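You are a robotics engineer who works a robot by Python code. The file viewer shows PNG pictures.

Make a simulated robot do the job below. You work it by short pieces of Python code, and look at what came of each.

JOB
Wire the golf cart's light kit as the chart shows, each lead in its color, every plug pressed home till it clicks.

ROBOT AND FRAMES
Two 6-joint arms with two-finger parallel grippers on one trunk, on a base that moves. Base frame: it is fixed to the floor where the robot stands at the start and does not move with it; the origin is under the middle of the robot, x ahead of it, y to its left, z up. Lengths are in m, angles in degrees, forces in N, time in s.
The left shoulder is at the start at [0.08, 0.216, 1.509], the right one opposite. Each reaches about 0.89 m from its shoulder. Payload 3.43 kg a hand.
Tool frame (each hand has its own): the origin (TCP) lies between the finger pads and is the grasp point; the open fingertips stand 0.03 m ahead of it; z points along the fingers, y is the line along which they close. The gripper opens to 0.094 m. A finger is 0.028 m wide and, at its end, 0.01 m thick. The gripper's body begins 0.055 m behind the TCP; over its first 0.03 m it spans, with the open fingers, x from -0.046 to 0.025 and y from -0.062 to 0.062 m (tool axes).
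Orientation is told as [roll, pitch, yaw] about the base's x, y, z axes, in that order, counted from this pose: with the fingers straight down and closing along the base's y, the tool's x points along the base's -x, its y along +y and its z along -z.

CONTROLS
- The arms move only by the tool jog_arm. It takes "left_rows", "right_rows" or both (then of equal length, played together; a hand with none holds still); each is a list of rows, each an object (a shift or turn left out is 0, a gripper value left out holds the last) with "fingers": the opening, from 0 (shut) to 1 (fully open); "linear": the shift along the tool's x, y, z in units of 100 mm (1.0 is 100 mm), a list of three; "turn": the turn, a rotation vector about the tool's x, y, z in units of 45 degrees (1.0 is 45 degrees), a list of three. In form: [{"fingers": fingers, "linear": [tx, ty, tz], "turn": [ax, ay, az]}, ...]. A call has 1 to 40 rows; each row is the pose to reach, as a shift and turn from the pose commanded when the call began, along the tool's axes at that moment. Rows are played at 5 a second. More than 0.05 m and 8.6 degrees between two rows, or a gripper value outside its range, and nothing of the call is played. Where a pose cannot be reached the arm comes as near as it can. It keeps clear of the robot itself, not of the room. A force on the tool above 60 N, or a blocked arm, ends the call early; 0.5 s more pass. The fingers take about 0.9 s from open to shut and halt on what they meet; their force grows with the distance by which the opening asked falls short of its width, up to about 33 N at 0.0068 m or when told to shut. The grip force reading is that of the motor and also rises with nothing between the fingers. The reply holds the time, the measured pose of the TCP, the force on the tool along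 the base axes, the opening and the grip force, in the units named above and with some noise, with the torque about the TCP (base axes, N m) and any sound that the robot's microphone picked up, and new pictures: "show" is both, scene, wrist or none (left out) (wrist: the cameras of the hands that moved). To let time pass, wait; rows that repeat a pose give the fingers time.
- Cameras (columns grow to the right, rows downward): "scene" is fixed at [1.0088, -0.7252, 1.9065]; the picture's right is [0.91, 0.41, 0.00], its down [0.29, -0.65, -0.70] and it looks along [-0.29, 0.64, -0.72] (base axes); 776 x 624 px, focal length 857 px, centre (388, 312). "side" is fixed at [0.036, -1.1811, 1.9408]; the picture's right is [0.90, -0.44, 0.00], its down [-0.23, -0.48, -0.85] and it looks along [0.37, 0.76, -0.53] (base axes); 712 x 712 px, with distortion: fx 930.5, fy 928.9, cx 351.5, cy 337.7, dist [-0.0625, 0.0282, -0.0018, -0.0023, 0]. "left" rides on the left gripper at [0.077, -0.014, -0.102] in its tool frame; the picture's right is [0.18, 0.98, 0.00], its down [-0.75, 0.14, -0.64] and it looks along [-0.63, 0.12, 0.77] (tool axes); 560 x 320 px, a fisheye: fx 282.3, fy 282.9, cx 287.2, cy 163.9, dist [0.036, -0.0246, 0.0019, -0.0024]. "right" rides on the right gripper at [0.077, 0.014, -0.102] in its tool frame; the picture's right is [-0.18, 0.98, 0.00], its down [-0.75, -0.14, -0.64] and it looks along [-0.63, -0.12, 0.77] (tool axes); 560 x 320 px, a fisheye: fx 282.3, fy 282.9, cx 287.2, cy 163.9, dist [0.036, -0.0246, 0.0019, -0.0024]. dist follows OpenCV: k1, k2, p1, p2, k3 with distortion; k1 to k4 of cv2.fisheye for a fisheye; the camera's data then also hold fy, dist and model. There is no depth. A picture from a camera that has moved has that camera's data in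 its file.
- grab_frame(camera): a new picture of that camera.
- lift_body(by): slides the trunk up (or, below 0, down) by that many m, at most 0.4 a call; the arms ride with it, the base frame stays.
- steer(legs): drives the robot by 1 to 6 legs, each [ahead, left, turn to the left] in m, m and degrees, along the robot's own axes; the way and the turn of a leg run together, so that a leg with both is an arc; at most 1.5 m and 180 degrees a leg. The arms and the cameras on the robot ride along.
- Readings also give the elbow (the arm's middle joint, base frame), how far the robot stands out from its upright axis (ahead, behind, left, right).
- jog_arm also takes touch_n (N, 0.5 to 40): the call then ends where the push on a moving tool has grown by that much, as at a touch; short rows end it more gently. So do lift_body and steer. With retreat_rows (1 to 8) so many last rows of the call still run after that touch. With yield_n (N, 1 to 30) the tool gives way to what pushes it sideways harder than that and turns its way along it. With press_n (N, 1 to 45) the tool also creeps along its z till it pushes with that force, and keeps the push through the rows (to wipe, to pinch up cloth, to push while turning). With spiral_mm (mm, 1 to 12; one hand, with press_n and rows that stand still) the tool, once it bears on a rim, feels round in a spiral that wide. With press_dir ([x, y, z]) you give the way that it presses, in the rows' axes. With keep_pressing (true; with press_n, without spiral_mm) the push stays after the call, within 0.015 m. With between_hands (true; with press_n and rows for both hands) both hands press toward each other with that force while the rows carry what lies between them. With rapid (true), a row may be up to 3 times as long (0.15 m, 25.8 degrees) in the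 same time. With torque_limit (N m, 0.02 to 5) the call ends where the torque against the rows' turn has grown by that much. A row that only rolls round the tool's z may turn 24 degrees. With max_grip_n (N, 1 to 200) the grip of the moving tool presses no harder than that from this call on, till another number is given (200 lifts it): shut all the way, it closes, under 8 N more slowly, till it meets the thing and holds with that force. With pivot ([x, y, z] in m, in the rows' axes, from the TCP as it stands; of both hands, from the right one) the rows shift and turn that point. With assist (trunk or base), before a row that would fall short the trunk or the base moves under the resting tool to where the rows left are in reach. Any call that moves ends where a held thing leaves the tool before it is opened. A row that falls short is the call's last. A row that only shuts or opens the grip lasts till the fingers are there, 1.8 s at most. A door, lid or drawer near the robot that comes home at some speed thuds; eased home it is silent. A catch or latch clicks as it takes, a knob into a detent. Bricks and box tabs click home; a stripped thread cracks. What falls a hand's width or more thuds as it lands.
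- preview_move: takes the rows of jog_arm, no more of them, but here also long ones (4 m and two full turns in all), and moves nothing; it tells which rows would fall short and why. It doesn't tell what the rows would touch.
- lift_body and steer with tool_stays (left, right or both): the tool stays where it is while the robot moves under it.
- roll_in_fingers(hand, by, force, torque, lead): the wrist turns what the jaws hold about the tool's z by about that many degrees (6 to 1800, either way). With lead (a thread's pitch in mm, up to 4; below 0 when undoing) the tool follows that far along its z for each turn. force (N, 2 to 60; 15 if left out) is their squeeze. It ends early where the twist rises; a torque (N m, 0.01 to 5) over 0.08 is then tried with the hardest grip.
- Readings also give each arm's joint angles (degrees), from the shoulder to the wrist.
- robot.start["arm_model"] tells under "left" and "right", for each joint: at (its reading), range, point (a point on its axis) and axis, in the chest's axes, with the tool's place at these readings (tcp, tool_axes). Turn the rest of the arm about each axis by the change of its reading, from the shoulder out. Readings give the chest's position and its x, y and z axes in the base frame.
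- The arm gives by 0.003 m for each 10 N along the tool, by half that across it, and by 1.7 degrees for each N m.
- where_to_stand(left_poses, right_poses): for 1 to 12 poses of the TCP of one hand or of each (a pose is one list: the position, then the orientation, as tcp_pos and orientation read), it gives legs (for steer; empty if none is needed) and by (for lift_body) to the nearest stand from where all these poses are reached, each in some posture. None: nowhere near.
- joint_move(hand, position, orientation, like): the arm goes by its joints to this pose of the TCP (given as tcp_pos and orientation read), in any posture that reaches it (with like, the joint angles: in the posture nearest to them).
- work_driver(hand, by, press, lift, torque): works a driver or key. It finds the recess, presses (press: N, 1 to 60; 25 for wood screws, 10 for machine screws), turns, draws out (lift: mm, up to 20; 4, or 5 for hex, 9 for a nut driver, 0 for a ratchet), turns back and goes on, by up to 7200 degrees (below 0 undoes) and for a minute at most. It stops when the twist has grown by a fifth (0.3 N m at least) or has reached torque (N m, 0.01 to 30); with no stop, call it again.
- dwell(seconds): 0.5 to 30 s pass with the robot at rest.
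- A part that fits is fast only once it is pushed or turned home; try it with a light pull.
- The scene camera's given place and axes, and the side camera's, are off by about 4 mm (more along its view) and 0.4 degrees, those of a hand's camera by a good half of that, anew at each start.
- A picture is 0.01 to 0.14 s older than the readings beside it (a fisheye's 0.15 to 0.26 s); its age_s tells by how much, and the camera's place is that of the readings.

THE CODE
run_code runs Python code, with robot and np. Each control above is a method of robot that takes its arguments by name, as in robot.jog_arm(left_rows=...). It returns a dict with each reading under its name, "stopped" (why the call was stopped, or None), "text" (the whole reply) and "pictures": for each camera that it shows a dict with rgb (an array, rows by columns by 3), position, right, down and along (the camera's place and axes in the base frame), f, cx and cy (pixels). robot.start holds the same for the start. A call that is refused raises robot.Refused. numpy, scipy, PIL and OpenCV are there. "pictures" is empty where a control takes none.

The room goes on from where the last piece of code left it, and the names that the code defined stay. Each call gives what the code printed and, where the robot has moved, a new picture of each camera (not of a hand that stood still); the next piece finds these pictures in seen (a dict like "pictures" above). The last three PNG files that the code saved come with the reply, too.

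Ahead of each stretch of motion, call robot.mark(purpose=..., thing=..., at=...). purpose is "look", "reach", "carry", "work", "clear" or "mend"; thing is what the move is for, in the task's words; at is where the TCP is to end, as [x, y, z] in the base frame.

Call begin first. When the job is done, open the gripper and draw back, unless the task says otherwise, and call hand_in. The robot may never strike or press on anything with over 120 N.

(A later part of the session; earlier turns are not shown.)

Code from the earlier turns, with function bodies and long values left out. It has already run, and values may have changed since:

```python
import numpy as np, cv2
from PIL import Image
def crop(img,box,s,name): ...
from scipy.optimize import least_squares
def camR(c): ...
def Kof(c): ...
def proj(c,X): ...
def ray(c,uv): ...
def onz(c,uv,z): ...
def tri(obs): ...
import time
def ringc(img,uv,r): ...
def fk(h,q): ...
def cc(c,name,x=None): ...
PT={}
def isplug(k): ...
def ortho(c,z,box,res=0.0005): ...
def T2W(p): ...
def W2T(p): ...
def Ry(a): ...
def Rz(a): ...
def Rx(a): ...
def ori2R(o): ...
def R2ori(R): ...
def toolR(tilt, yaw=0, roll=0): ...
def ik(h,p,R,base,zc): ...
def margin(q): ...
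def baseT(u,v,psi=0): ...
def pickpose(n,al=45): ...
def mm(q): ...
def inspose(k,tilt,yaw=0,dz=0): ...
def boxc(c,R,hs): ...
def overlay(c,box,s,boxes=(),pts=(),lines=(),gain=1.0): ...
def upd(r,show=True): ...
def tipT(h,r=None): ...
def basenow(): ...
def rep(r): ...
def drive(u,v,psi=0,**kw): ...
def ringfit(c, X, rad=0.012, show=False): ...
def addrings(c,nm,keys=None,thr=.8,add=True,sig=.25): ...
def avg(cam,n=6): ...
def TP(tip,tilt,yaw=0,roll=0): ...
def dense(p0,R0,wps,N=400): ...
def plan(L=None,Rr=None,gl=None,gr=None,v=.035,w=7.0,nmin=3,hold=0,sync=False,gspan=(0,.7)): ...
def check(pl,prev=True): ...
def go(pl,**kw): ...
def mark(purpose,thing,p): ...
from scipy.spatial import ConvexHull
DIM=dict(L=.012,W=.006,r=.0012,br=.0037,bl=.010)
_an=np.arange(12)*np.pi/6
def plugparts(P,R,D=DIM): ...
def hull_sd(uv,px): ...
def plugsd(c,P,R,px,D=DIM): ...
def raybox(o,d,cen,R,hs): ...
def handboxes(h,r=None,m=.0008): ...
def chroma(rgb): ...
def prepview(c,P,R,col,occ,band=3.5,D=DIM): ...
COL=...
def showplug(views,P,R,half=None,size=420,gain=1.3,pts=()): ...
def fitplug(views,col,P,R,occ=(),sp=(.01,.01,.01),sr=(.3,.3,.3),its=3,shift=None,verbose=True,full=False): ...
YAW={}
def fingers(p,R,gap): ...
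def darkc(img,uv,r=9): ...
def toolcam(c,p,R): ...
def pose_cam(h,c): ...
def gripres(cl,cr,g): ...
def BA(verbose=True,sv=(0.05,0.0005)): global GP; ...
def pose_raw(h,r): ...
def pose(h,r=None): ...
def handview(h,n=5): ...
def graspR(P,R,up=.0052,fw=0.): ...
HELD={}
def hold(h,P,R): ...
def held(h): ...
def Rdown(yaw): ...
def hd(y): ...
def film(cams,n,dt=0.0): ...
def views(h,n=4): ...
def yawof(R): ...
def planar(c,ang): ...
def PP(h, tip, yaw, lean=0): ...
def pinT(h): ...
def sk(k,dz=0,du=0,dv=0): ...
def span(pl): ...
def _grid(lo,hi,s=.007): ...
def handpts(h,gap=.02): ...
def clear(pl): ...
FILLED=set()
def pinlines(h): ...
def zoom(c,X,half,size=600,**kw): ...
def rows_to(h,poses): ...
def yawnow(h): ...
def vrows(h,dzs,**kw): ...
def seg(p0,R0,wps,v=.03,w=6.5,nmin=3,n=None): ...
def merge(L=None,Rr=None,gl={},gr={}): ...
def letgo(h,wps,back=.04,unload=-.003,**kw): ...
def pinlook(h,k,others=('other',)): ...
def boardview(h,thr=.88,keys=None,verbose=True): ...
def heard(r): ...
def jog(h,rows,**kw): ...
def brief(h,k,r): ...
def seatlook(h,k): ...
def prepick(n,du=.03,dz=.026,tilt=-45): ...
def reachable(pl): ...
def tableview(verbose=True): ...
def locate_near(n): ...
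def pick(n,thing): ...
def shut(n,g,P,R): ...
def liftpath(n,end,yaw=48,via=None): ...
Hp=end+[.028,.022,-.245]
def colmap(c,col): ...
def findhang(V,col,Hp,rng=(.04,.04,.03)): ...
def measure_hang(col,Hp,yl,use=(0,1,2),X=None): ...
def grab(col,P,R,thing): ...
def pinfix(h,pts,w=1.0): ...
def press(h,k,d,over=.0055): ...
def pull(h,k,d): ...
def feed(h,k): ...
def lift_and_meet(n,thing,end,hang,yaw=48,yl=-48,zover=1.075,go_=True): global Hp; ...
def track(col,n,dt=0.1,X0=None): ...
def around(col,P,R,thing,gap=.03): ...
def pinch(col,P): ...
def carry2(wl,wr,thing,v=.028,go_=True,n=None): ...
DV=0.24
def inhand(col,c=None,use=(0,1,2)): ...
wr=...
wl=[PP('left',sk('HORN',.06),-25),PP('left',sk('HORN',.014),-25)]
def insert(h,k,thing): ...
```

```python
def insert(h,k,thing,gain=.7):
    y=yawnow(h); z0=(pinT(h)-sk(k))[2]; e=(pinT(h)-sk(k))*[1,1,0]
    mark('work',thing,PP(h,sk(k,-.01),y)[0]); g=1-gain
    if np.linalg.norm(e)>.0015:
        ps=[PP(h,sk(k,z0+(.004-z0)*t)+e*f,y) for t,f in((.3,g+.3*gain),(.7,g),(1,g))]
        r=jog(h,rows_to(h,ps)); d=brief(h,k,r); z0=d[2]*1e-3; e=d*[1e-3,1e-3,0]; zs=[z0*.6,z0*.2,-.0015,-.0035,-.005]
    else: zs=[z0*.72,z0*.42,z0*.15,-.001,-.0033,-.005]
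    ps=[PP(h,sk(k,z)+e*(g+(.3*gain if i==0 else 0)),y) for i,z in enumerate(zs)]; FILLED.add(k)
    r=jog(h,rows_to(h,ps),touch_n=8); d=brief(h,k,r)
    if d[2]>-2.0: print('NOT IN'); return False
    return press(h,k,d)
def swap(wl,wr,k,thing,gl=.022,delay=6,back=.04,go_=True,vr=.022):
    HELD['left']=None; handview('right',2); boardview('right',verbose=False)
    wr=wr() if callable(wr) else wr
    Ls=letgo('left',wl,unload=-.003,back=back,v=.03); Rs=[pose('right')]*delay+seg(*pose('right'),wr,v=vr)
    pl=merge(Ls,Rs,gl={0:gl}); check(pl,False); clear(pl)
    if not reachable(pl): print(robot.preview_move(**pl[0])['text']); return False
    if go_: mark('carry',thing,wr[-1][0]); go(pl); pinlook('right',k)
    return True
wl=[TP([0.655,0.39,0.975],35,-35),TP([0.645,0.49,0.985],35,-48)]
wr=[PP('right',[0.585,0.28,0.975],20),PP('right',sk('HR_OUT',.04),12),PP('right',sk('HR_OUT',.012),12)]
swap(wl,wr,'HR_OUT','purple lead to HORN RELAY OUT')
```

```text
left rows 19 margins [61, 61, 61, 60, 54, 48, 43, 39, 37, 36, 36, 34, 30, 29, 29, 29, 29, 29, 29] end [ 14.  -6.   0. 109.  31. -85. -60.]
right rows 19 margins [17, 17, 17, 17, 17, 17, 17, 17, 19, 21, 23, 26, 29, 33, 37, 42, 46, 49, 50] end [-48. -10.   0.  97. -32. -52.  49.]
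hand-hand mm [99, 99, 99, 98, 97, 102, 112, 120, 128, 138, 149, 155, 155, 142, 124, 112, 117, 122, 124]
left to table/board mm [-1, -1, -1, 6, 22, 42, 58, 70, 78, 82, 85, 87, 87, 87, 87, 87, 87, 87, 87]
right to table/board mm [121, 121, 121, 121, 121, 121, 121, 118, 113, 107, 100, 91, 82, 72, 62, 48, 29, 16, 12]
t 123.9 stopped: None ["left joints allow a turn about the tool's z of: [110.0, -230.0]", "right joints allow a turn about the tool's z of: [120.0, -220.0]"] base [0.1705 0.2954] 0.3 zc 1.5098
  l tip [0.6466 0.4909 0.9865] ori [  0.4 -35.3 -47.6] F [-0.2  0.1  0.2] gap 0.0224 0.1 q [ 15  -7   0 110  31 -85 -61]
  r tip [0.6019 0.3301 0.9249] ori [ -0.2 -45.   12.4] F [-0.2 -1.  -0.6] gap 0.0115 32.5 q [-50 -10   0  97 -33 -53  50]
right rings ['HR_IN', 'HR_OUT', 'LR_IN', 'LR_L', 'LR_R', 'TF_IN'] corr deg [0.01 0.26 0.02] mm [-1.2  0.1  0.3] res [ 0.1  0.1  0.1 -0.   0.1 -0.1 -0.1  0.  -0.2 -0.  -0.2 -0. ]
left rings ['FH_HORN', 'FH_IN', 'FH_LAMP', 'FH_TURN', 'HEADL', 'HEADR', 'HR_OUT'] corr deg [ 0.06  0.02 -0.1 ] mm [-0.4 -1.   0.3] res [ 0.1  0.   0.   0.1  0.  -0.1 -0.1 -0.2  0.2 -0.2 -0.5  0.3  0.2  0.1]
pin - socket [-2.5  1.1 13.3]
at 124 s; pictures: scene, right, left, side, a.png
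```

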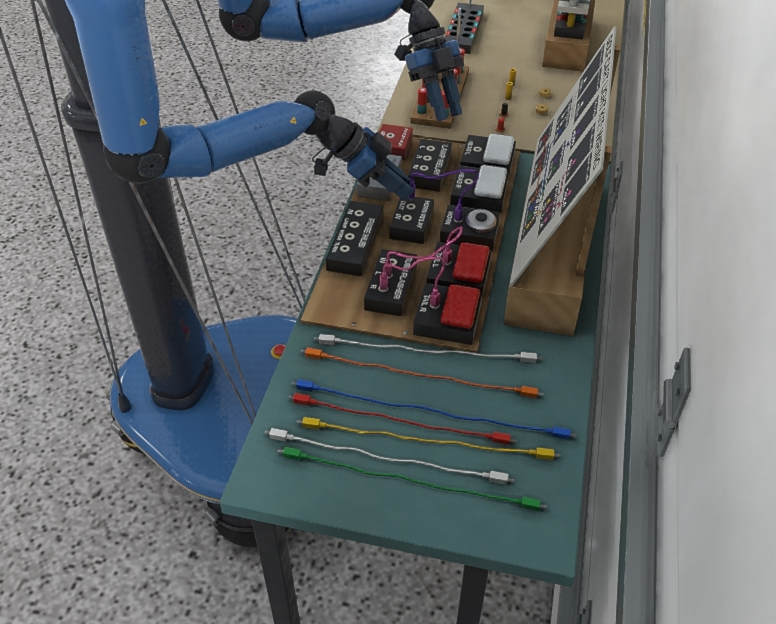

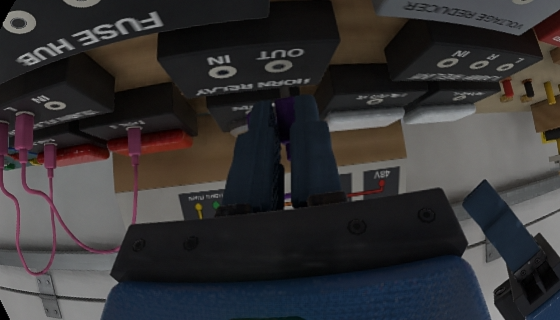

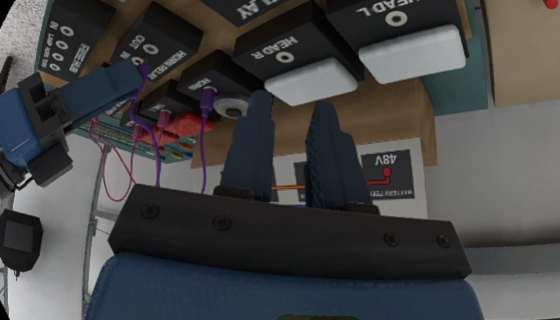

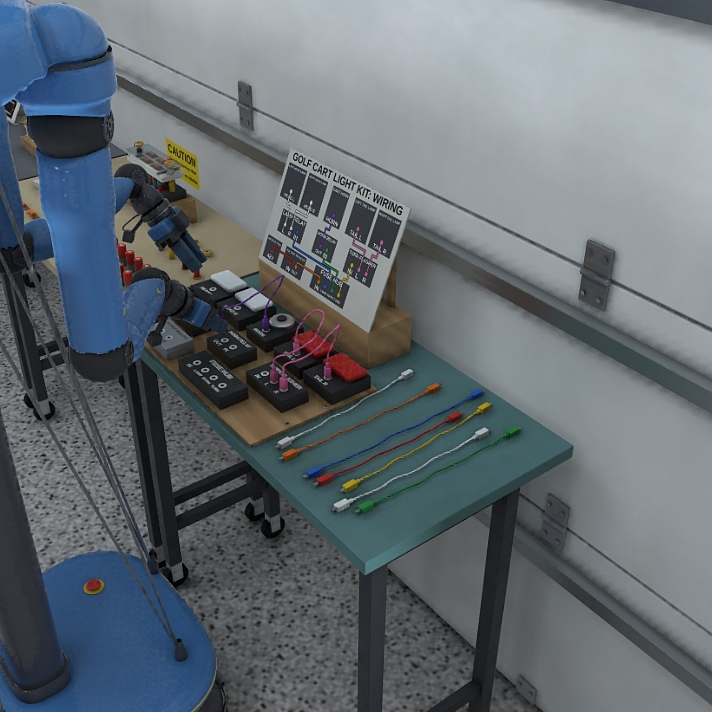

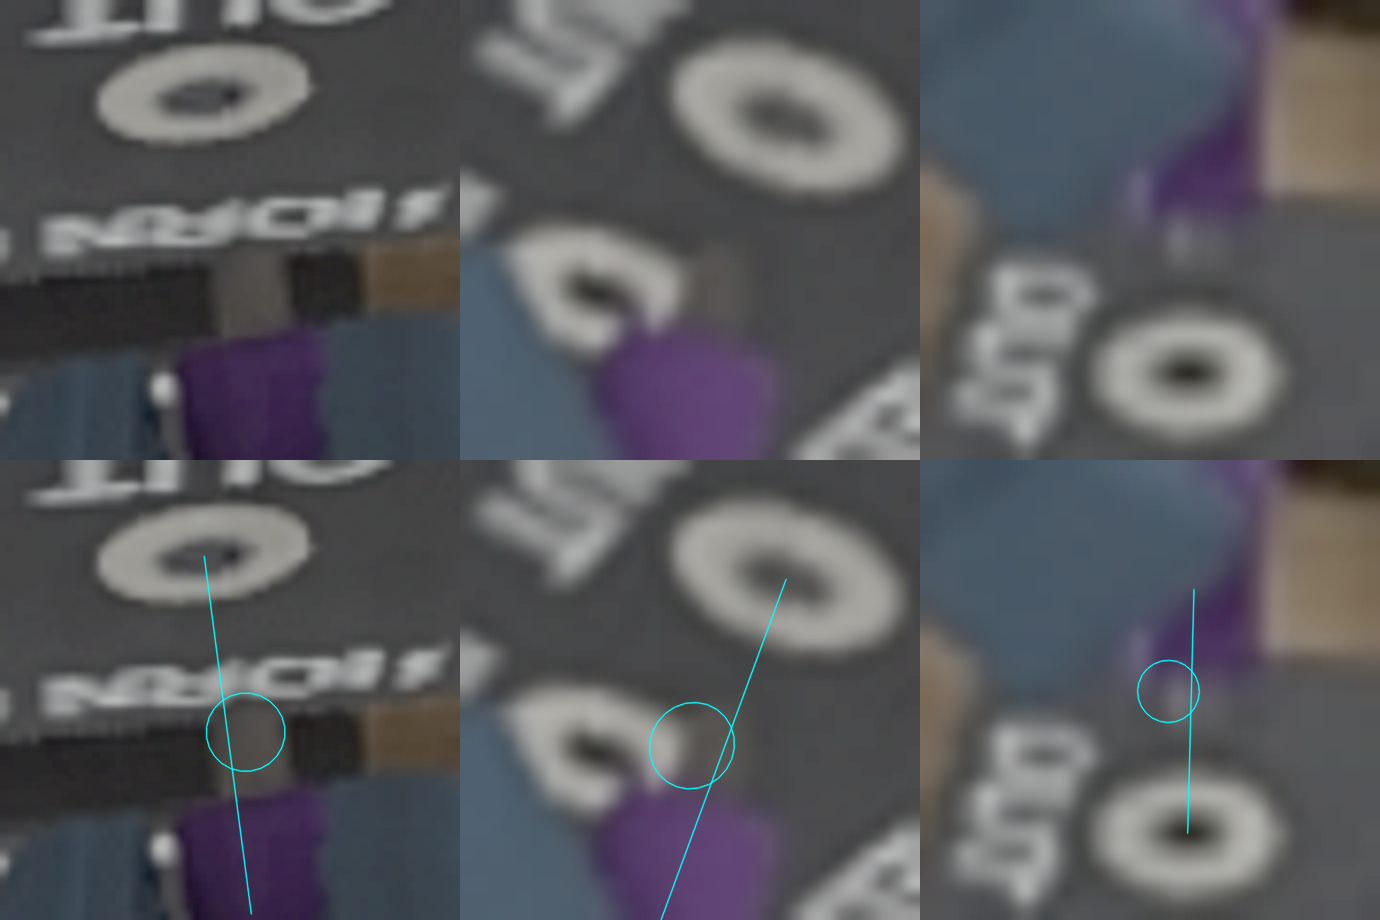

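```python
pinfix('right',{0:(249,274),1:(718,283),2:(1194,235)}); print((pinT('right')-sk('HR_OUT'))*1e3)
ok=insert('right','HR_OUT','purple lead plug into HORN RELAY OUT'); seatlook('right','HR_OUT')
```

```text
pin fix mm [-1.1  0.1  2. ] [array([ 0.1, -0.2]), array([0.3, 0.3]), array([-0.2,  0. ])]
[-0.421   1.7    12.6114]
t 124.7 pin-socket [0.1 0.2 6.3] F [ 0.1 -0.2  0.1] []  gap 0.0115
t 126.5 pin-socket [ 0.3  0.2 -4.7] F [-2.4 -0.3  0.9] [] STOP gap 0.0115
t 128.1 pin-socket [ 0.2  0.3 -8.5] F [ 1.6 -0.5  8.1] ['heard: snap']  gap 0.0115
t 128.9 pin-socket [ 0.1  0.3 -9.6] F [ 1.3  2.4 -4.8] []  gap 0.0115
HOLDS
box (250, 75, 318, 143) scale 6.764705882352941
box (129, 35, 165, 71) scale 12.777777777777779
box (398, 191, 422, 215) scale 19.166666666666668
at 129 s; pictures: scene, right, side, a.png
```

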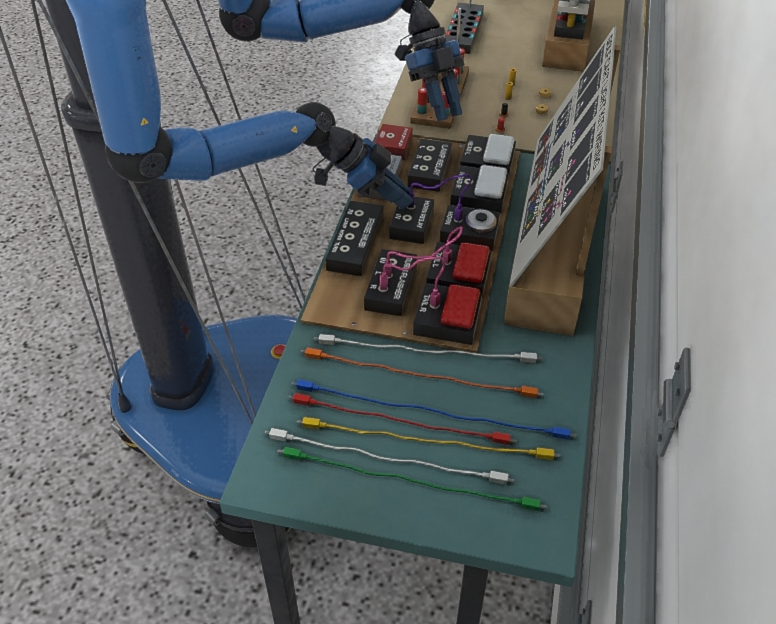

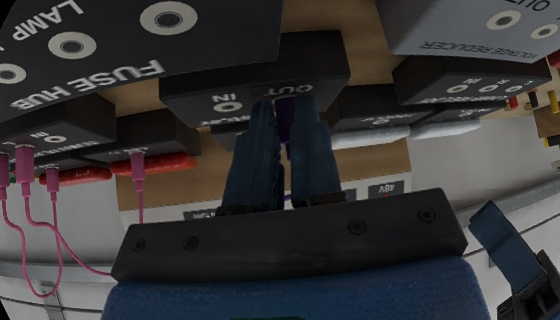

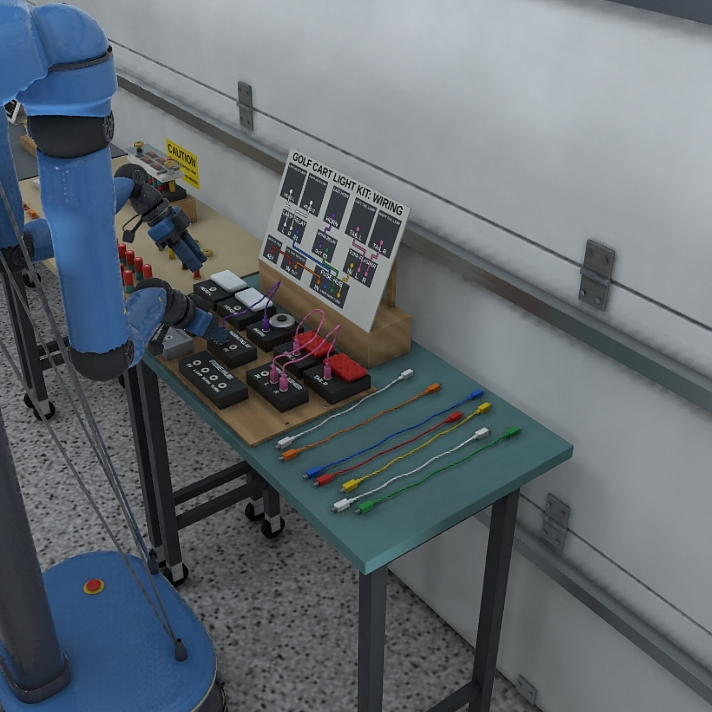

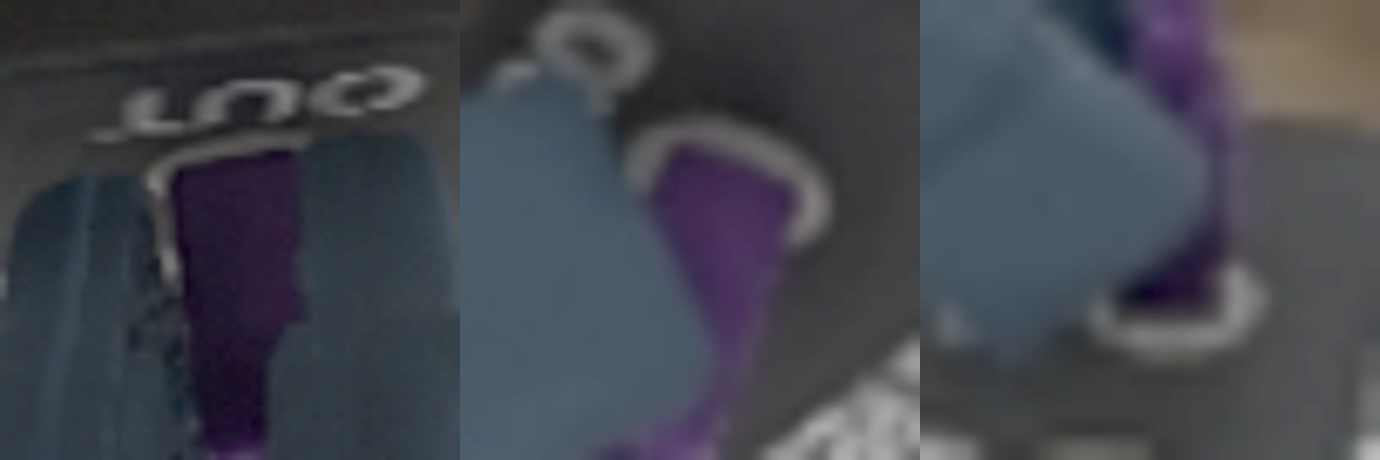

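```python
def held_rows(pl,k=1):
    out={h:(r+[{a:b for a,b in r[-1].items() if a!='fingers'}]*k)[:40] for h,r in pl[0].items()}; return out,pl[1]
def goh(pl,k=1,**kw): return go(held_rows(pl,k),**kw)
def release_right(wr,wl,thing,gr=.021,back=.04):
    HELD['right']=None
    Rs=letgo('right',wr,back=back,v=.035,w=7); Ls=None if wl is None else seg(*pose('left'),wl,n=len(Rs))
    pl=merge(Ls,Rs,gr={0:gr}); check(pl,False); clear(pl)
    if not reachable(pl): print(robot.preview_move(**pl[0])['text']); return False
    mark('clear',thing,wr[-1][0]); go(pl); return True
def to_prepick(n,thing,first=(),tilt=-43,du=.032,gap=None):
    c=W2T(PT[n+'_n'])
    for t1,t2,t3,d in((-6,-30,tilt,du),(-2,-26,tilt+2,du+.004),(2,-22,tilt+4,du+.006),(6,-18,tilt+6,du+.008)):
        wr=list(first)+[TP([c[0]+.075,c[1]+.005,0.945],t1,0),TP(c+[.06,0,.05],t2,YAW[n]),prepick(n,d,.022,t3)]
        pl=merge(None,seg(*pose('right'),wr,v=.03,w=7),gr={} if gap is None else {0:gap})
        if reachable(pl): break
    else: check(pl); return False
    check(pl,False); clear(pl); mark('reach',thing,wr[-1][0]); goh(pl)
    v,P,R=locate_near(n); print('plug',W2T(P),'yaw',round(yawof(R@Rz(180)),1),'tip',tipT('right')); Image.fromarray(showplug([v],P,R,half=70,size=700)).save('b.png'); return True
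if release_right([TP([0.555,0.27,0.975],42,12),TP([0.555,0.175,0.985],32,8)],[TP([0.65,0.42,1.08],35,-48)],'purple lead'):
    mark('reach','white lead',prepick('white1')[0]); r=drive(0.175,0.17)
    b,zc=basenow(); print(ik('right',*pickpose('white1'),b,zc),ik('right',*prepick('white1',.032,.022,-43),b,zc))
```

```text
left rows 12 margins [29, 29, 28, 27, 26, 25, 24, 23, 21, 20, 19, 19] end [  1.  -3.   0. 123.  26. -95. -41.]
right rows 12 margins [54, 54, 54, 52, 47, 40, 34, 29, 25, 23, 21, 21] end [-23. -26.   0. 126.  -9. -69.  16.]
hand-hand mm [132, 129, 126, 126, 133, 137, 145, 157, 173, 188, 202, 207]
left to table/board mm [92, 98, 108, 117, 126, 136, 145, 155, 164, 174, 180, 182]
right to table/board mm [0, 0, 0, 5, 23, 45, 65, 77, 83, 87, 88, 88]
t 131.7 stopped: None ["left joints allow a turn about the tool's z of: [130.0, -210.0]", "right joints allow a turn about the tool's z of: [150.0, -190.0]"] base [0.1705 0.2954] 0.3 zc 1.509
  l tip [0.6492 0.4187 1.0812] ori [ -0.  -34.9 -47.9] F [-0.2  0.4 -0.3] gap 0.0224 0.1 q [  2  -4   0 124  26 -96 -42]
  r tip [0.5558 0.1771 0.9875] ori [  0.1 -32.2   8.4] F [ 1.1 -0.4  0.7] gap 0.0209 0.1 q [-25 -26   0 126  -9 -69  17]
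t 133.7 stopped: None [] base [0.1772 0.1648] 0.2 zc 1.5099
  l tip [0.6529 0.2899 1.0817] ori [  0.1 -35.  -48.1] F [ 0.8 -0.1  0.2] gap 0.0224 0.0 q [  2  -4   0 124  26 -96 -42]
  r tip [0.5583 0.0491 0.9876] ori [ -0.2 -32.1   8.3] F [0.5 0.  0. ] gap 0.0209 0.0 q [-25 -26   0 126 -10 -70  18]
[  -6.029    21.7264    0.       45.0586    4.729  -111.5487    6.1511] [  -7.1618   24.7758    0.       45.8196    2.2269 -113.5405    3.0805]
at 134 s; pictures: scene, right, left, side
```

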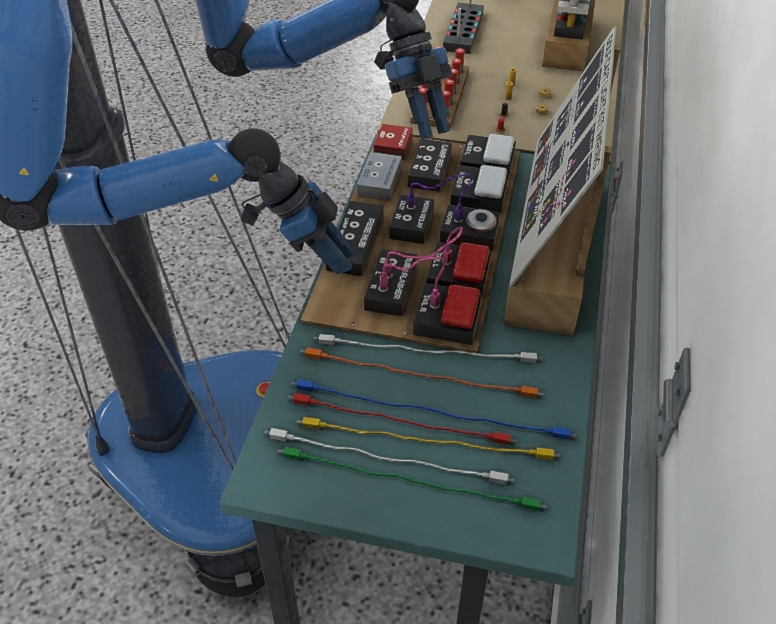

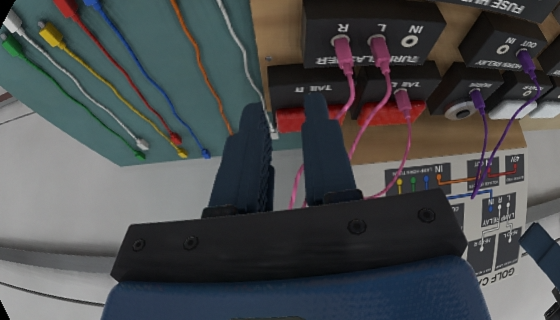

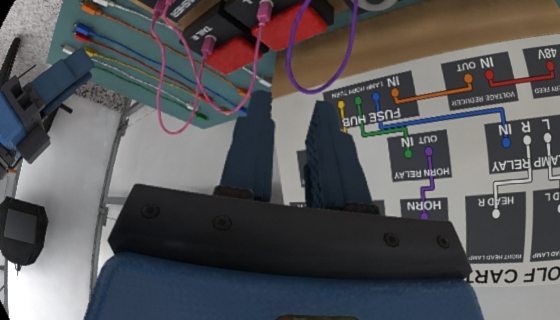

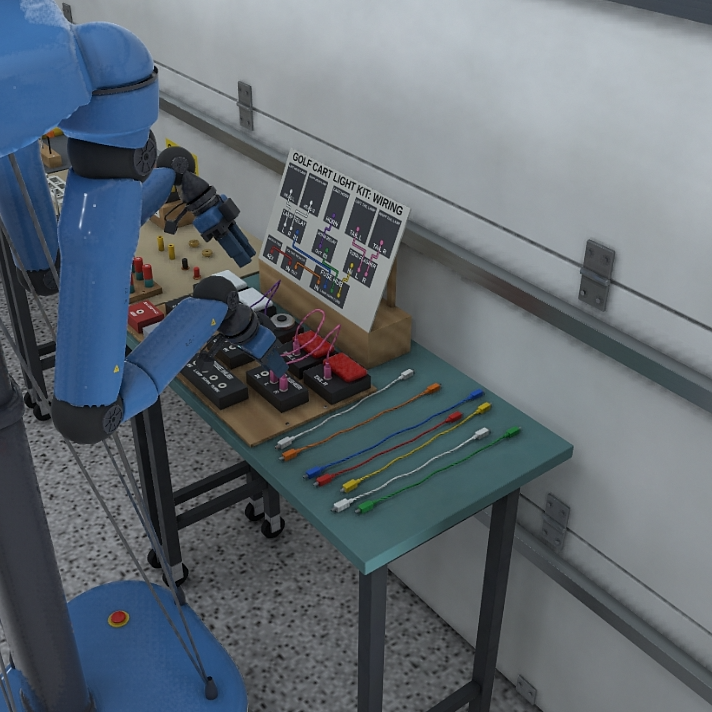

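```python
def prepview(c,P,R,col,occ,band=3.5,D=DIM):
    uv=np.concatenate([proj(c,x) for x in plugparts(P,R,D)]); H,W=c['rgb'].shape[:2]
    x0,y0=np.maximum(uv.min(0).astype(int)-8,0); x1,y1=np.minimum(uv.max(0).astype(int)+9,[W,H])
    if x1-x0<6 or y1-y0<6: return None
    yy,xx=np.mgrid[y0:y1,x0:x1]; px=np.c_[xx.ravel(),yy.ravel()].astype(float); rgb=c['rgb'][y0:y1,x0:x1].reshape(-1,3).astype(float)
    sd=plugsd(c,P,R,px,D); d=ray(c,px); ok=np.ones(len(px),bool)
    tb=np.minimum(raybox(c['position'],d,P,R,np.array([.012,.006,.006])),raybox(c['position'],d,P-R[:,0]*.017,R,np.array([.005,.0035,.0035])))
    tb=np.where(np.isfinite(tb),tb,np.linalg.norm(P-c['position'])-.002)
    for b in occ: ok&=~(raybox(c['position'],d,*b)<tb)
    cab=np.array([P-R[:,0]*x+R@[0,.004*np.cos(a),.004*np.sin(a)] for x in(.0235,.04) for a in _an]); ok&=hull_sd(proj(c,cab),px)>0.5
    if col.startswith('white'):
        pin=np.array([P+R[:,0]*x+R@[0,.0035*np.cos(a),.0035*np.sin(a)] for x in(.012,.024) for a in _an]); ok&=(hull_sd(proj(c,pin),px)>0.8)|(sd<-1.5)
    ins=ok&(sd<-1.2); out=ok&(sd>2)&(sd<6)
    if ins.sum()<8 or out.sum()<8: return None
    if col.startswith('white'):
        s=rgb[:,0]-.45*rgb[:,1]; hi=np.percentile(s[ins],12); lo=np.median(s[out]); hi=max(min(hi,lo+30),lo+12)
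        if np.median(s[ins])-lo<10: return None
    else:
        ch=chroma(rgb); q=np.array(COL[col.rstrip('12')],float); q=q/q.sum(); q-=q.mean(); s=ch@q; hi=np.median(s[ins]); lo=np.median(s[out])
    F=np.clip((s-lo)/(hi-lo+1e-9),0,1); m=ok&(np.abs(sd)<band)
    return px[m],F[m]
to_prepick('white1','white lead')
```

```text
right rows 15 margins [21, 22, 25, 25, 19, 14, 9, 6, 3, 1, 0, 0, 0, 1, 1] end [  -7.   25.    0.   46.    2. -114.    3.]
hand-hand mm [203, 201, 199, 199, 202, 205, 208, 209, 210, 212, 214, 216, 219, 222, 224]
right to table/board mm [90, 88, 83, 79, 73, 97, 90, 80, 78, 67, 55, 44, 33, 26, 23]
t 137.1 stopped: None ["right joints allow a turn about the tool's z of: [160.0, -170.0]"] base [0.1772 0.1651] 0.2 zc 1.5093
  l tip [0.6525 0.2926 1.0811] ori [  0.1 -35.1 -48.1] F [-0.6 -0.3  0.7] gap 0.0224 0.1 q [  2  -4   0 124  26 -96 -42]
  r tip [ 0.567  -0.0021  0.8855] ori [ 0.1 43.1  4.5] F [ 0.4  0.7 -0.5] gap 0.0209 0.2 q [  -7   24    0   47    2 -114    3]
plugs ['white1', 'orange', 'blue', 'red', 'yellow', 'white2', 'green'] corr mm [ 0.5 -0.2  1.7] res [ 1.6 -0.1  0.1  0.6 -0.8  0.3 -0.4  0.3  0.  -0.5  1.  -0.6 -0.3 -0.4]
plug [ 0.5345 -0.0033  0.8573] yaw 6.1 tip [ 0.5673 -0.0028  0.8871]
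at 137 s; pictures: scene, right, side, b.png
```

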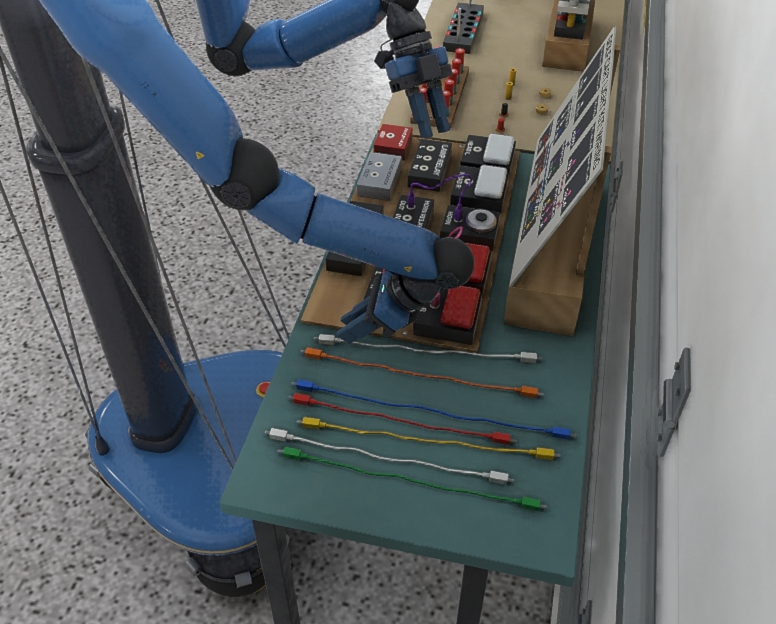

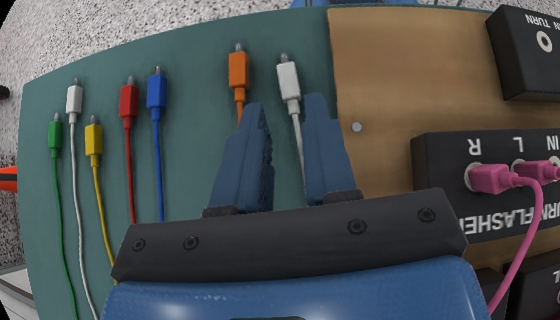

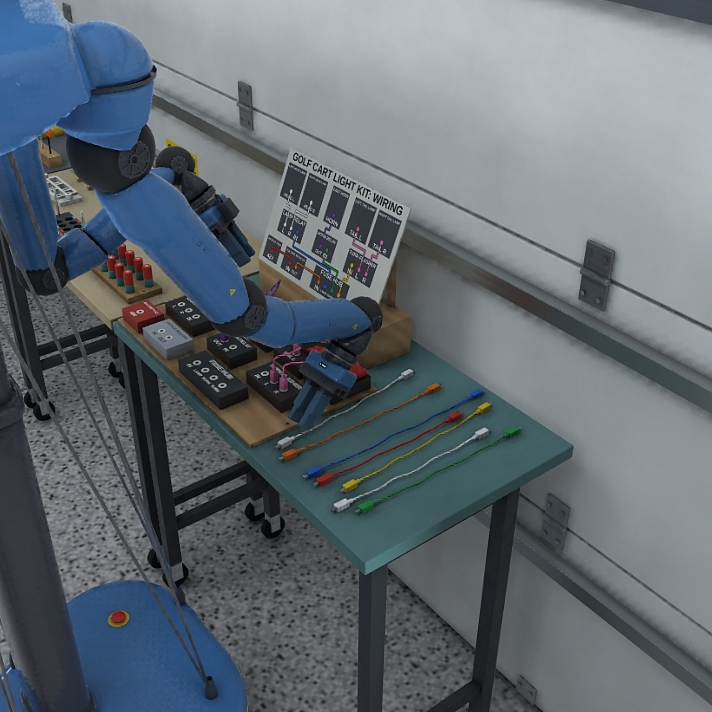

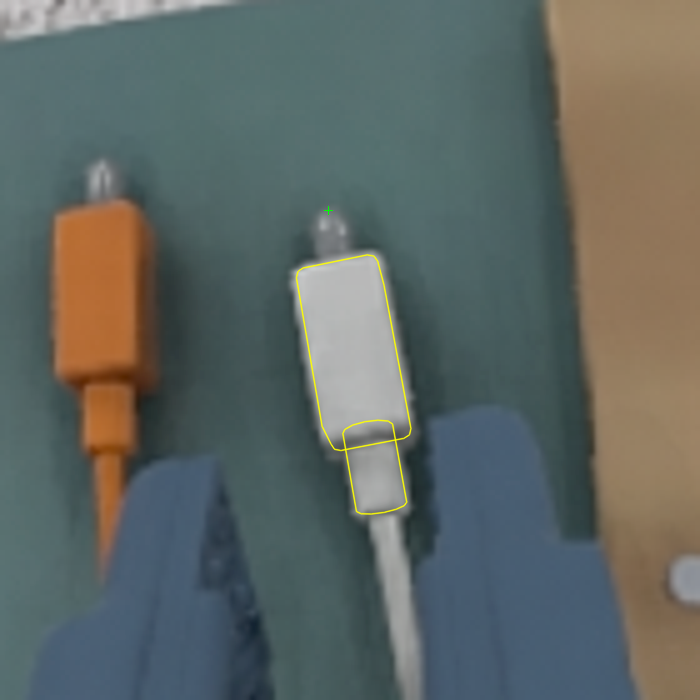

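```python
def pick(n,thing):
    v,P,R=locate_near(n); g=graspR(P,R,up=.0055); print('plug',W2T(P),'tip',tipT('right'))
    pl=merge(None,seg(*pose('right'),[g],v=.010,w=3))
    if not reachable(pl): check(pl); return False
    mark('reach',thing,g[0]); r=jog('right',held_rows(pl)[0]['right_rows'],touch_n=4)
    v,P,R=locate_near(n); g=graspR(P,R,up=.005); e=W2T(g[0]+.03*g[1][:,2])-tipT('right'); print('left to go mm',(e*1e3).round(1),'F',W2T(r['right_force']).round(1),r['stopped'])
    if r['stopped'] or np.abs(e).max()>.0045: 
        Image.fromarray(showplug([v],P,R,half=70,size=840)).save('a.png'); return False
    return shut(n,g,P,R)
pick('white1','white lead')
```

```text
plugs ['white1', 'orange', 'blue', 'red', 'yellow', 'white2', 'green'] corr mm [ 0.5 -0.2  1.7] res [ 1.6 -0.1  0.1  0.6 -0.8  0.3 -0.4  0.3  0.  -0.5  1.  -0.6 -0.3 -0.5]
plug [ 0.5346 -0.0033  0.8573] tip [ 0.5673 -0.0028  0.8871]
plugs ['white1', 'orange', 'blue', 'red', 'yellow', 'white2', 'green'] corr mm [ 1.6 -1.1  3.4] res [ 1.5 -0.5  0.1  1.2 -1.   0.4 -0.5  0.2 -0.  -0.7  1.2 -0.7 -0.  -0.2]
left to go mm [-1.2 -0.8 -0.8] F [ 0.6 -0.5  1.3] None
in hand right [-1.9 -0.9 34.3] axis [ 0.7048 -0.0021  0.7094] tip [13.6 -0.9 49.9]
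gap 0.0113 32.5 F [ 0.6 -0.2  1.9] tip [ 0.5345 -0.0034  0.8617]
at 140 s; pictures: scene, right, side, a.png
```

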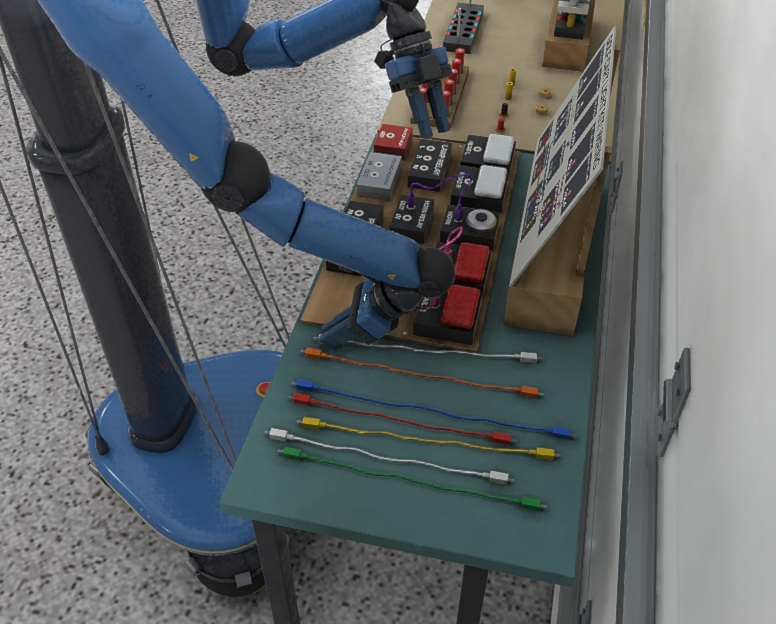

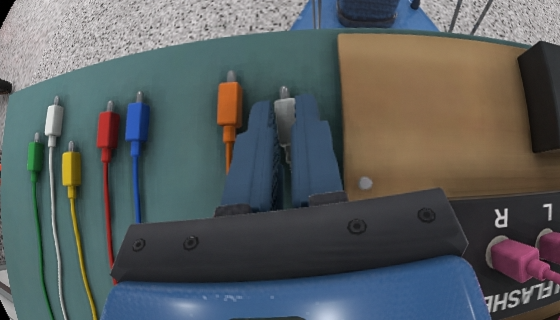

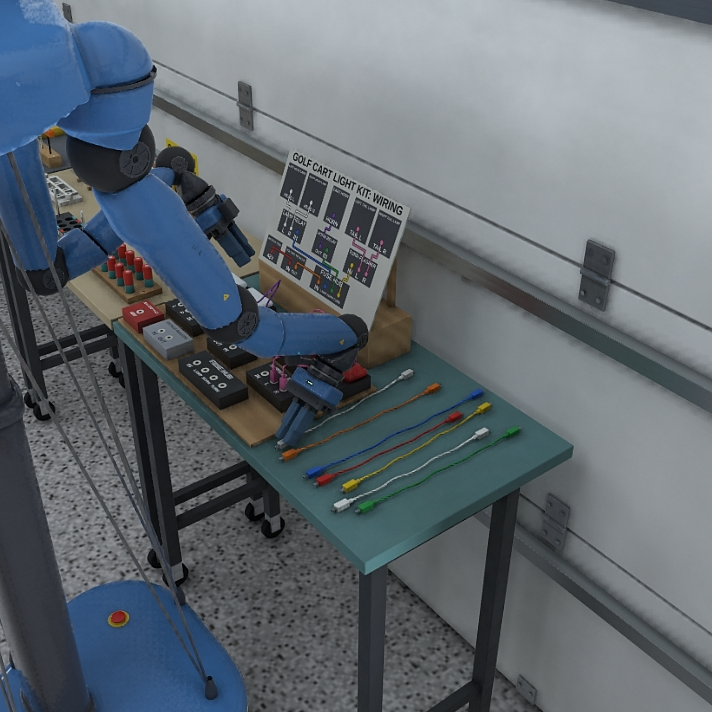

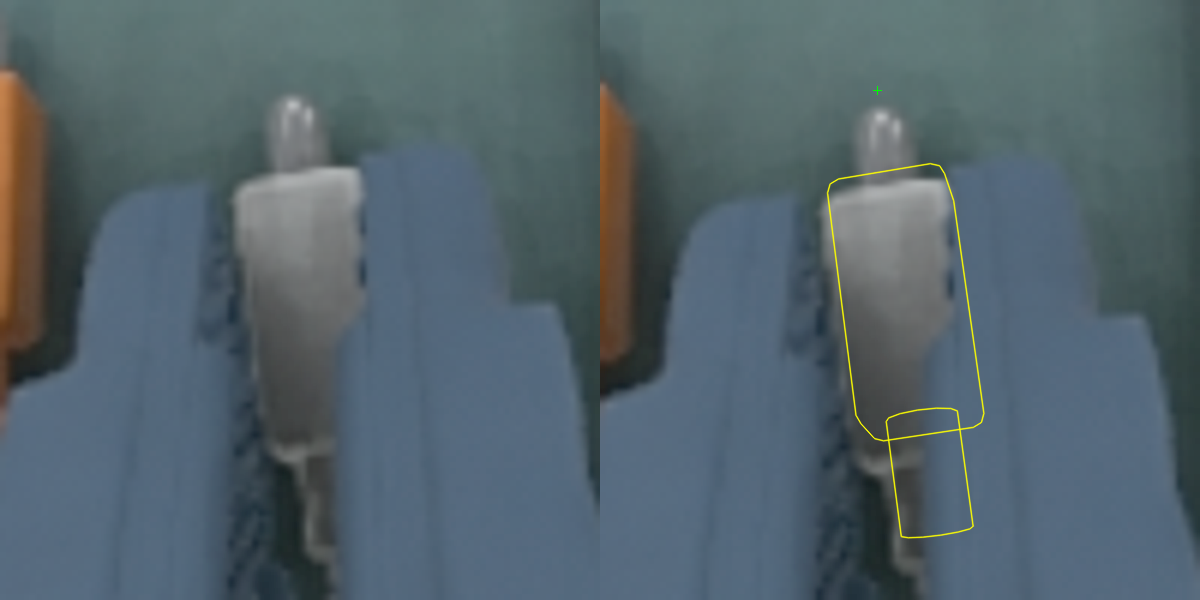

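```python
def sethand_r(al,dep=26.5): 
    HELD['right']=planar([(al-dep)*.7071e-3,0,(al+dep)*.7071e-3],45); HELD['right']=(HELD['right'][0]+[0,.0004,0],HELD['right'][1])
sethand_r(21.15)
def liftpath(n,end,yaw=48):
    c=tipT('right'); y0=YAW[n]; end=np.array(end); dv=end[1]-c[1]
    if dv<0: wp=[TP(c+[.041,0,.031],-30,y0),TP(c+[.125,.25*dv,.128],5,y0+5),TP([end[0]-.02,c[1]+.8*dv,1.07],28,26),TP([end[0],end[1],end[2]-.085],40,yaw-7)]
    else:
        wp=[TP(c+[.041,0,.031],-30,y0),TP([min(c[0]+.135,end[0]-.04),c[1],.99],4,y0),TP([end[0]+.008,c[1]+.1*dv,end[2]-.075],33,22)]
        if dv>.07: wp.append(TP([end[0]+.008,c[1]+.55*dv,end[2]-.008],42,yaw-8))
    return wp+[TP(end,45,yaw)]
def lift_and_meet(n,thing,end,hang,yaw=48,yl=-48,zover=1.08,go_=True,v=.024):
    global Hp
    end=np.array(end); wr=liftpath(n,end,yaw); Rs=seg(*pose('right'),wr,v=v,w=6)
    Hp=end+Rz(yaw-48)@[.026,.027,-hang]; t=tipT('left'); fin=Hp-.055*hd(yl)
    wl=[TP([0.675,fin[1]+.08,zover-.005],35,yl),TP(fin,35,yl)]
    if t[2]<zover-.02: wl=[TP([0.65,t[1]-.07,zover],35,yl)]+wl
    Ls=seg(*pose('left'),wl,v=.032); Ls=[pose('left')]*max(0,min(40,len(Rs)+4)-len(Ls))+Ls
    pl=merge(Ls,Rs,gl={len(Ls)-10:.05}); check(pl,False); clear(pl)
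    if not reachable(pl): check(pl); return False
    if go_: mark('carry',thing,wr[-1][0]); go(pl)
    return True
lift_and_meet('white1','white lead',[.72,-.075,1.235],.245)
```

```text
left rows 30 margins [19, 19, 19, 19, 19, 19, 19, 19, 19, 19, 19, 19, 19, 19, 19, 20, 21, 22, 24, 25, 27, 28, 30, 31, 34, 38, 42, 47, 50, 51] end [-39.  17.   0.  81.   6. -64. -11.]
right rows 30 margins [3, 2, 1, 1, 1, 1, 2, 4, 5, 7, 9, 12, 14, 16, 17, 18, 17, 16, 14, 11, 8, 5, 3, 2, 1, 1, 1, 1, 1, 1] end [  23.   19.    0.  122.   47. -114.  -41.]
hand-hand mm [226, 226, 227, 227, 223, 220, 219, 220, 223, 228, 233, 240, 250, 263, 277, 287, 287, 276, 259, 240, 220, 195, 172, 151, 133, 124, 121, 120, 121, 122]
left to table/board mm [183, 183, 183, 183, 183, 183, 183, 183, 183, 183, 183, 183, 183, 183, 183, 183, 183, 183, 183, 183, 182, 181, 180, 178, 170, 153, 131, 123, 110, 116]
right to table/board mm [1, 5, 11, 20, 30, 41, 54, 68, 82, 97, 113, 129, 144, 158, 173, 190, 210, 230, 253, 276, 300, 322, 339, 352, 359, 362, 362, 362, 362, 362]
t 146.3 stopped: None ["left joints allow a turn about the tool's z of: [160.0, -180.0]", "right joints allow a turn about the tool's z of: [210.0, -130.0]"] base [0.1772 0.1651] 0.2 zc 1.5093
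  l tip [ 0.7107 -0.0072  0.9888] ori [  0.2 -35.  -47.9] F [ 0.9 -0.3 -0.3] gap 0.0506 0.1 q [-39  17   0  81   6 -64 -10]
  r tip [ 0.7179 -0.0734  1.2333] ori [  0.2 -45.1  48. ] F [-0.1 -0.2  0. ] gap 0.011 32.9 q [  23   18    0  122   47 -114  -41]
at 146 s; pictures: scene, right, left, side
```

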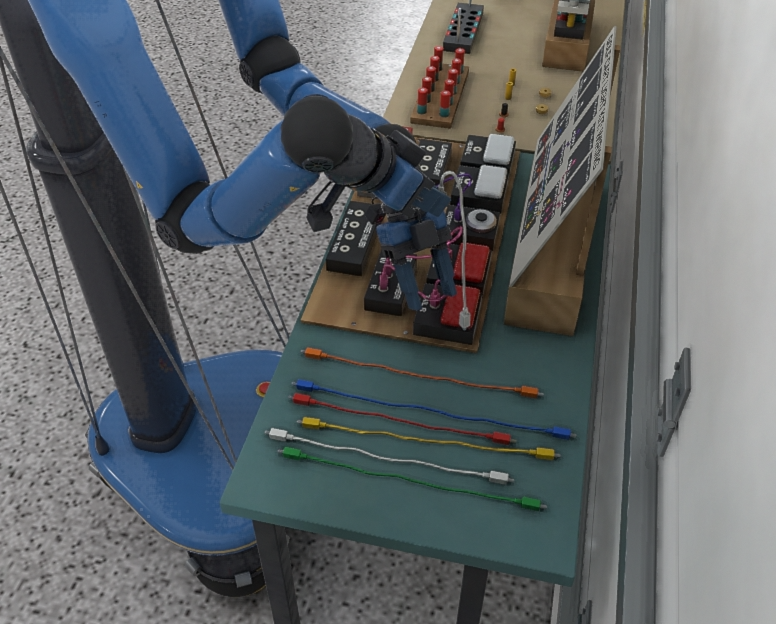

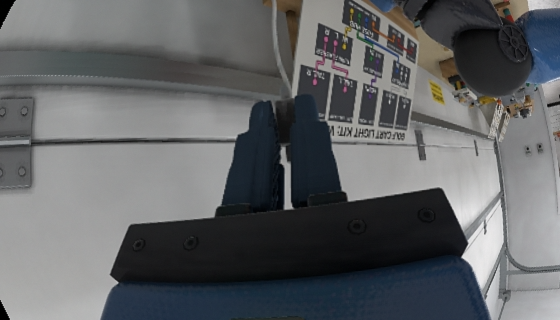

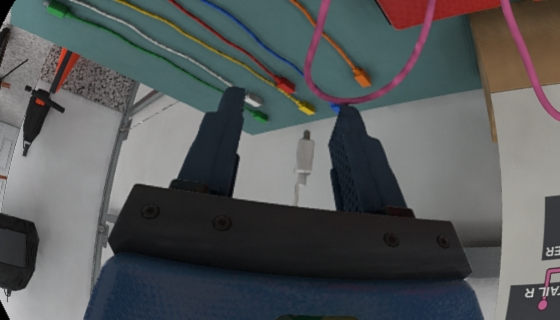

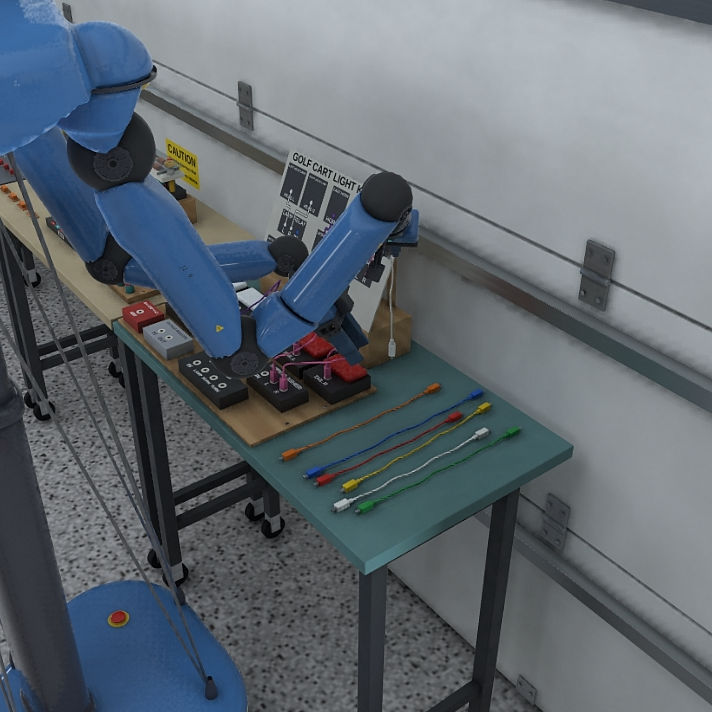

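```python
def settle(col,maxn=6):
    last=None
    for i in range(maxn):
        time.sleep(.3)
        a=cc(robot.grab_frame(camera='scene')['pictures']['scene'],'scene'); b=cc(robot.grab_frame(camera='side')['pictures']['side'],'side')
        X,s=findhang([a,b],col,Hp,rng=(.036,.036,.016)); print(W2T(X),round(s,1))
        if last is not None and np.linalg.norm(X-last)<.0021: break
        last=X
    return X
X=settle('white1'); print('expected',Hp)
V=views('left',3)
P,R=fitplug(V[1:],'white1',X,Rdown(-48),handboxes('left'),sp=(.01,.01,.01),sr=(.3,.1,.1)); print(W2T(P),W2T(R[:,0]),yawof(R))
Image.fromarray(showplug(V,P,R,gain=1)).save('a.png')
```

```text
[ 0.744 -0.046  0.99 ] 3.6
[ 0.744 -0.046  0.99 ] 3.5
expected [ 0.746 -0.048  0.99 ]
white1 d mm [-3.4  1.9  0.9] deg [-1.5 -0.1 -1.4] sig [5.1 7.9 1.1] [6.9 2.2 5.5] shift,dil [-0.  -0.  -0.  -0.   0.   0.4] npx [0, 210] rms 0.38
[ 0.746  -0.0454  0.9934] [-0.0177 -0.0181 -0.9997] -46.503793830379095
at 149 s; pictures: a.png
```

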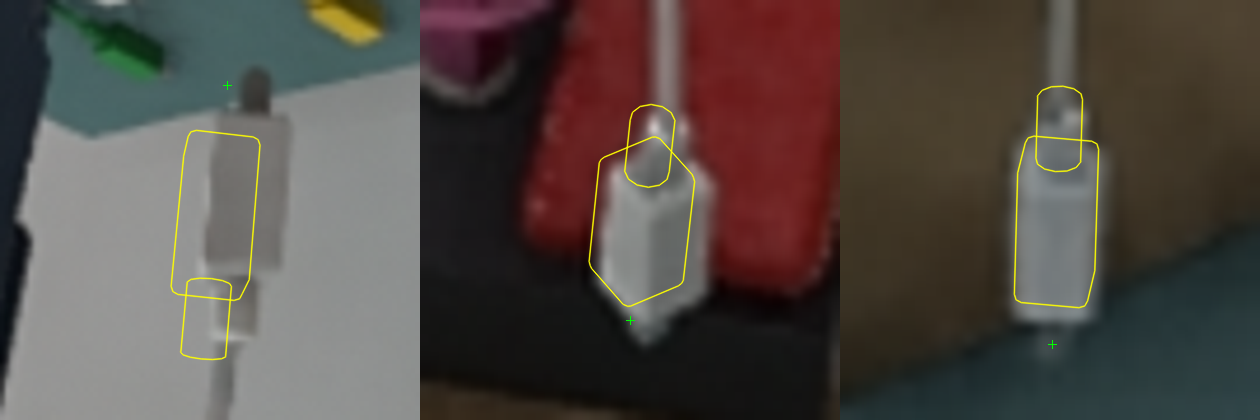

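```python
from scipy.ndimage import map_coordinates
from scipy.optimize import minimize
def contour(c,P,R,occ):
    pts=[];nr=[]; parts=plugparts(P,R); uvs=[proj(c,x) for x in parts]
    for i,uv in enumerate(uvs):
        hv=uv[ConvexHull(uv).vertices]; cen=hv.mean(0)
        for a,b in zip(hv,np.roll(hv,-1,0)):
            L=np.linalg.norm(b-a)
            if L<2: continue
            t=(b-a)/L; n=np.array([t[1],-t[0]]); n*=np.sign(n@(a-cen))
            for s in np.arange(.6,L-.3,1.): pts.append(a+t*s); nr.append(np.r_[n,i])
    pts=np.array(pts); nr=np.array(nr); ok=np.ones(len(pts),bool)
    for i in(0,1): ok&=~((nr[:,2]!=i)&(hull_sd(uvs[i],pts)<.5))
    for o in(-1.5,1.5):
        d=ray(c,pts+o*nr[:,:2]); tb=raybox(c['position'],ray(c,pts-1.5*nr[:,:2]),P-R[:,0]*.005,R,np.array([.017,.006,.006])); tb=np.where(np.isfinite(tb),tb,np.linalg.norm(P-c['position']))
        for b in occ: ok&=~(raybox(c['position'],d,*b)<tb)
    return pts[ok],nr[ok,:2]
def edgeshift(c,P,R,occ,rng=8):
    pts,nr=contour(c,P,R,occ)
    if len(pts)<12: return None
    g=cv2.GaussianBlur(c['rgb'].astype(np.float32),(0,0),.6); gx=cv2.Sobel(g,cv2.CV_32F,1,0)/8; gy=cv2.Sobel(g,cv2.CV_32F,0,1)/8
    def sc(s,dil=.3):
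        q=(pts+s+dil*nr).T[::-1]; e=np.sqrt(sum((map_coordinates(gx[...,k],q,order=1)*nr[:,0]+map_coordinates(gy[...,k],q,order=1)*nr[:,1])**2 for k in range(3))); return np.mean(e/(e+10))
    a=np.arange(-rng,rng+.1,1.); S=np.array([[sc(np.array([x,y])) for x in a] for y in a]); i,j=np.unravel_index(S.argmax(),S.shape)
    o=minimize(lambda s:-sc(s),[a[j],a[i]],method='Nelder-Mead',options=dict(xatol=.05,fatol=1e-4,initial_simplex=np.array([a[j],a[i]])+np.array([[0,0],[.7,0],[0,.7]])))
    return proj(c,P)[0]+o.x,-o.fun,len(pts)
def edgefit(V,P,R,occ=(),sp=.006,rng=(10,5,4),sig=(.4,.8,.8),ysig=None):
    P0=P.copy(); obs=[]
    for c,g,s in zip(V,rng,sig):
        e=edgeshift(c,P,R,occ,g)
        if e: obs.append((c,e[0],s)); print('  edge',(e[0]-proj(c,P)[0]).round(1),round(e[1],2),e[2],end=';')
    sp3=np.array([sp,ysig or sp,sp])
    s=least_squares(lambda x:np.concatenate([(proj(c,P0+R@x)[0]-u)/s_ for c,u,s_ in obs]+[x/sp3]),np.zeros(3),x_scale=1e-3); print(' res',s.fun.round(1))
    return P0+R@s.x
V=views('left',3); R=Rdown(-48); P=edgefit(V,P,R,handboxes('left')); print(W2T(P))
Image.fromarray(showplug(V,P,R,gain=1)).save('a.png')
```

```text
edge [ 7.2 -4.2] 0.62 105;  edge [1.6 1.3] 0.83 39;  edge [-0.1  0.9] 0.82 32; res [-0.4 -0.3  1.  -0.9  0.3 -0.7  0.7  0.8 -0.1]
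[ 0.7493 -0.042   0.9894]
at 149 s; pictures: a.png
```

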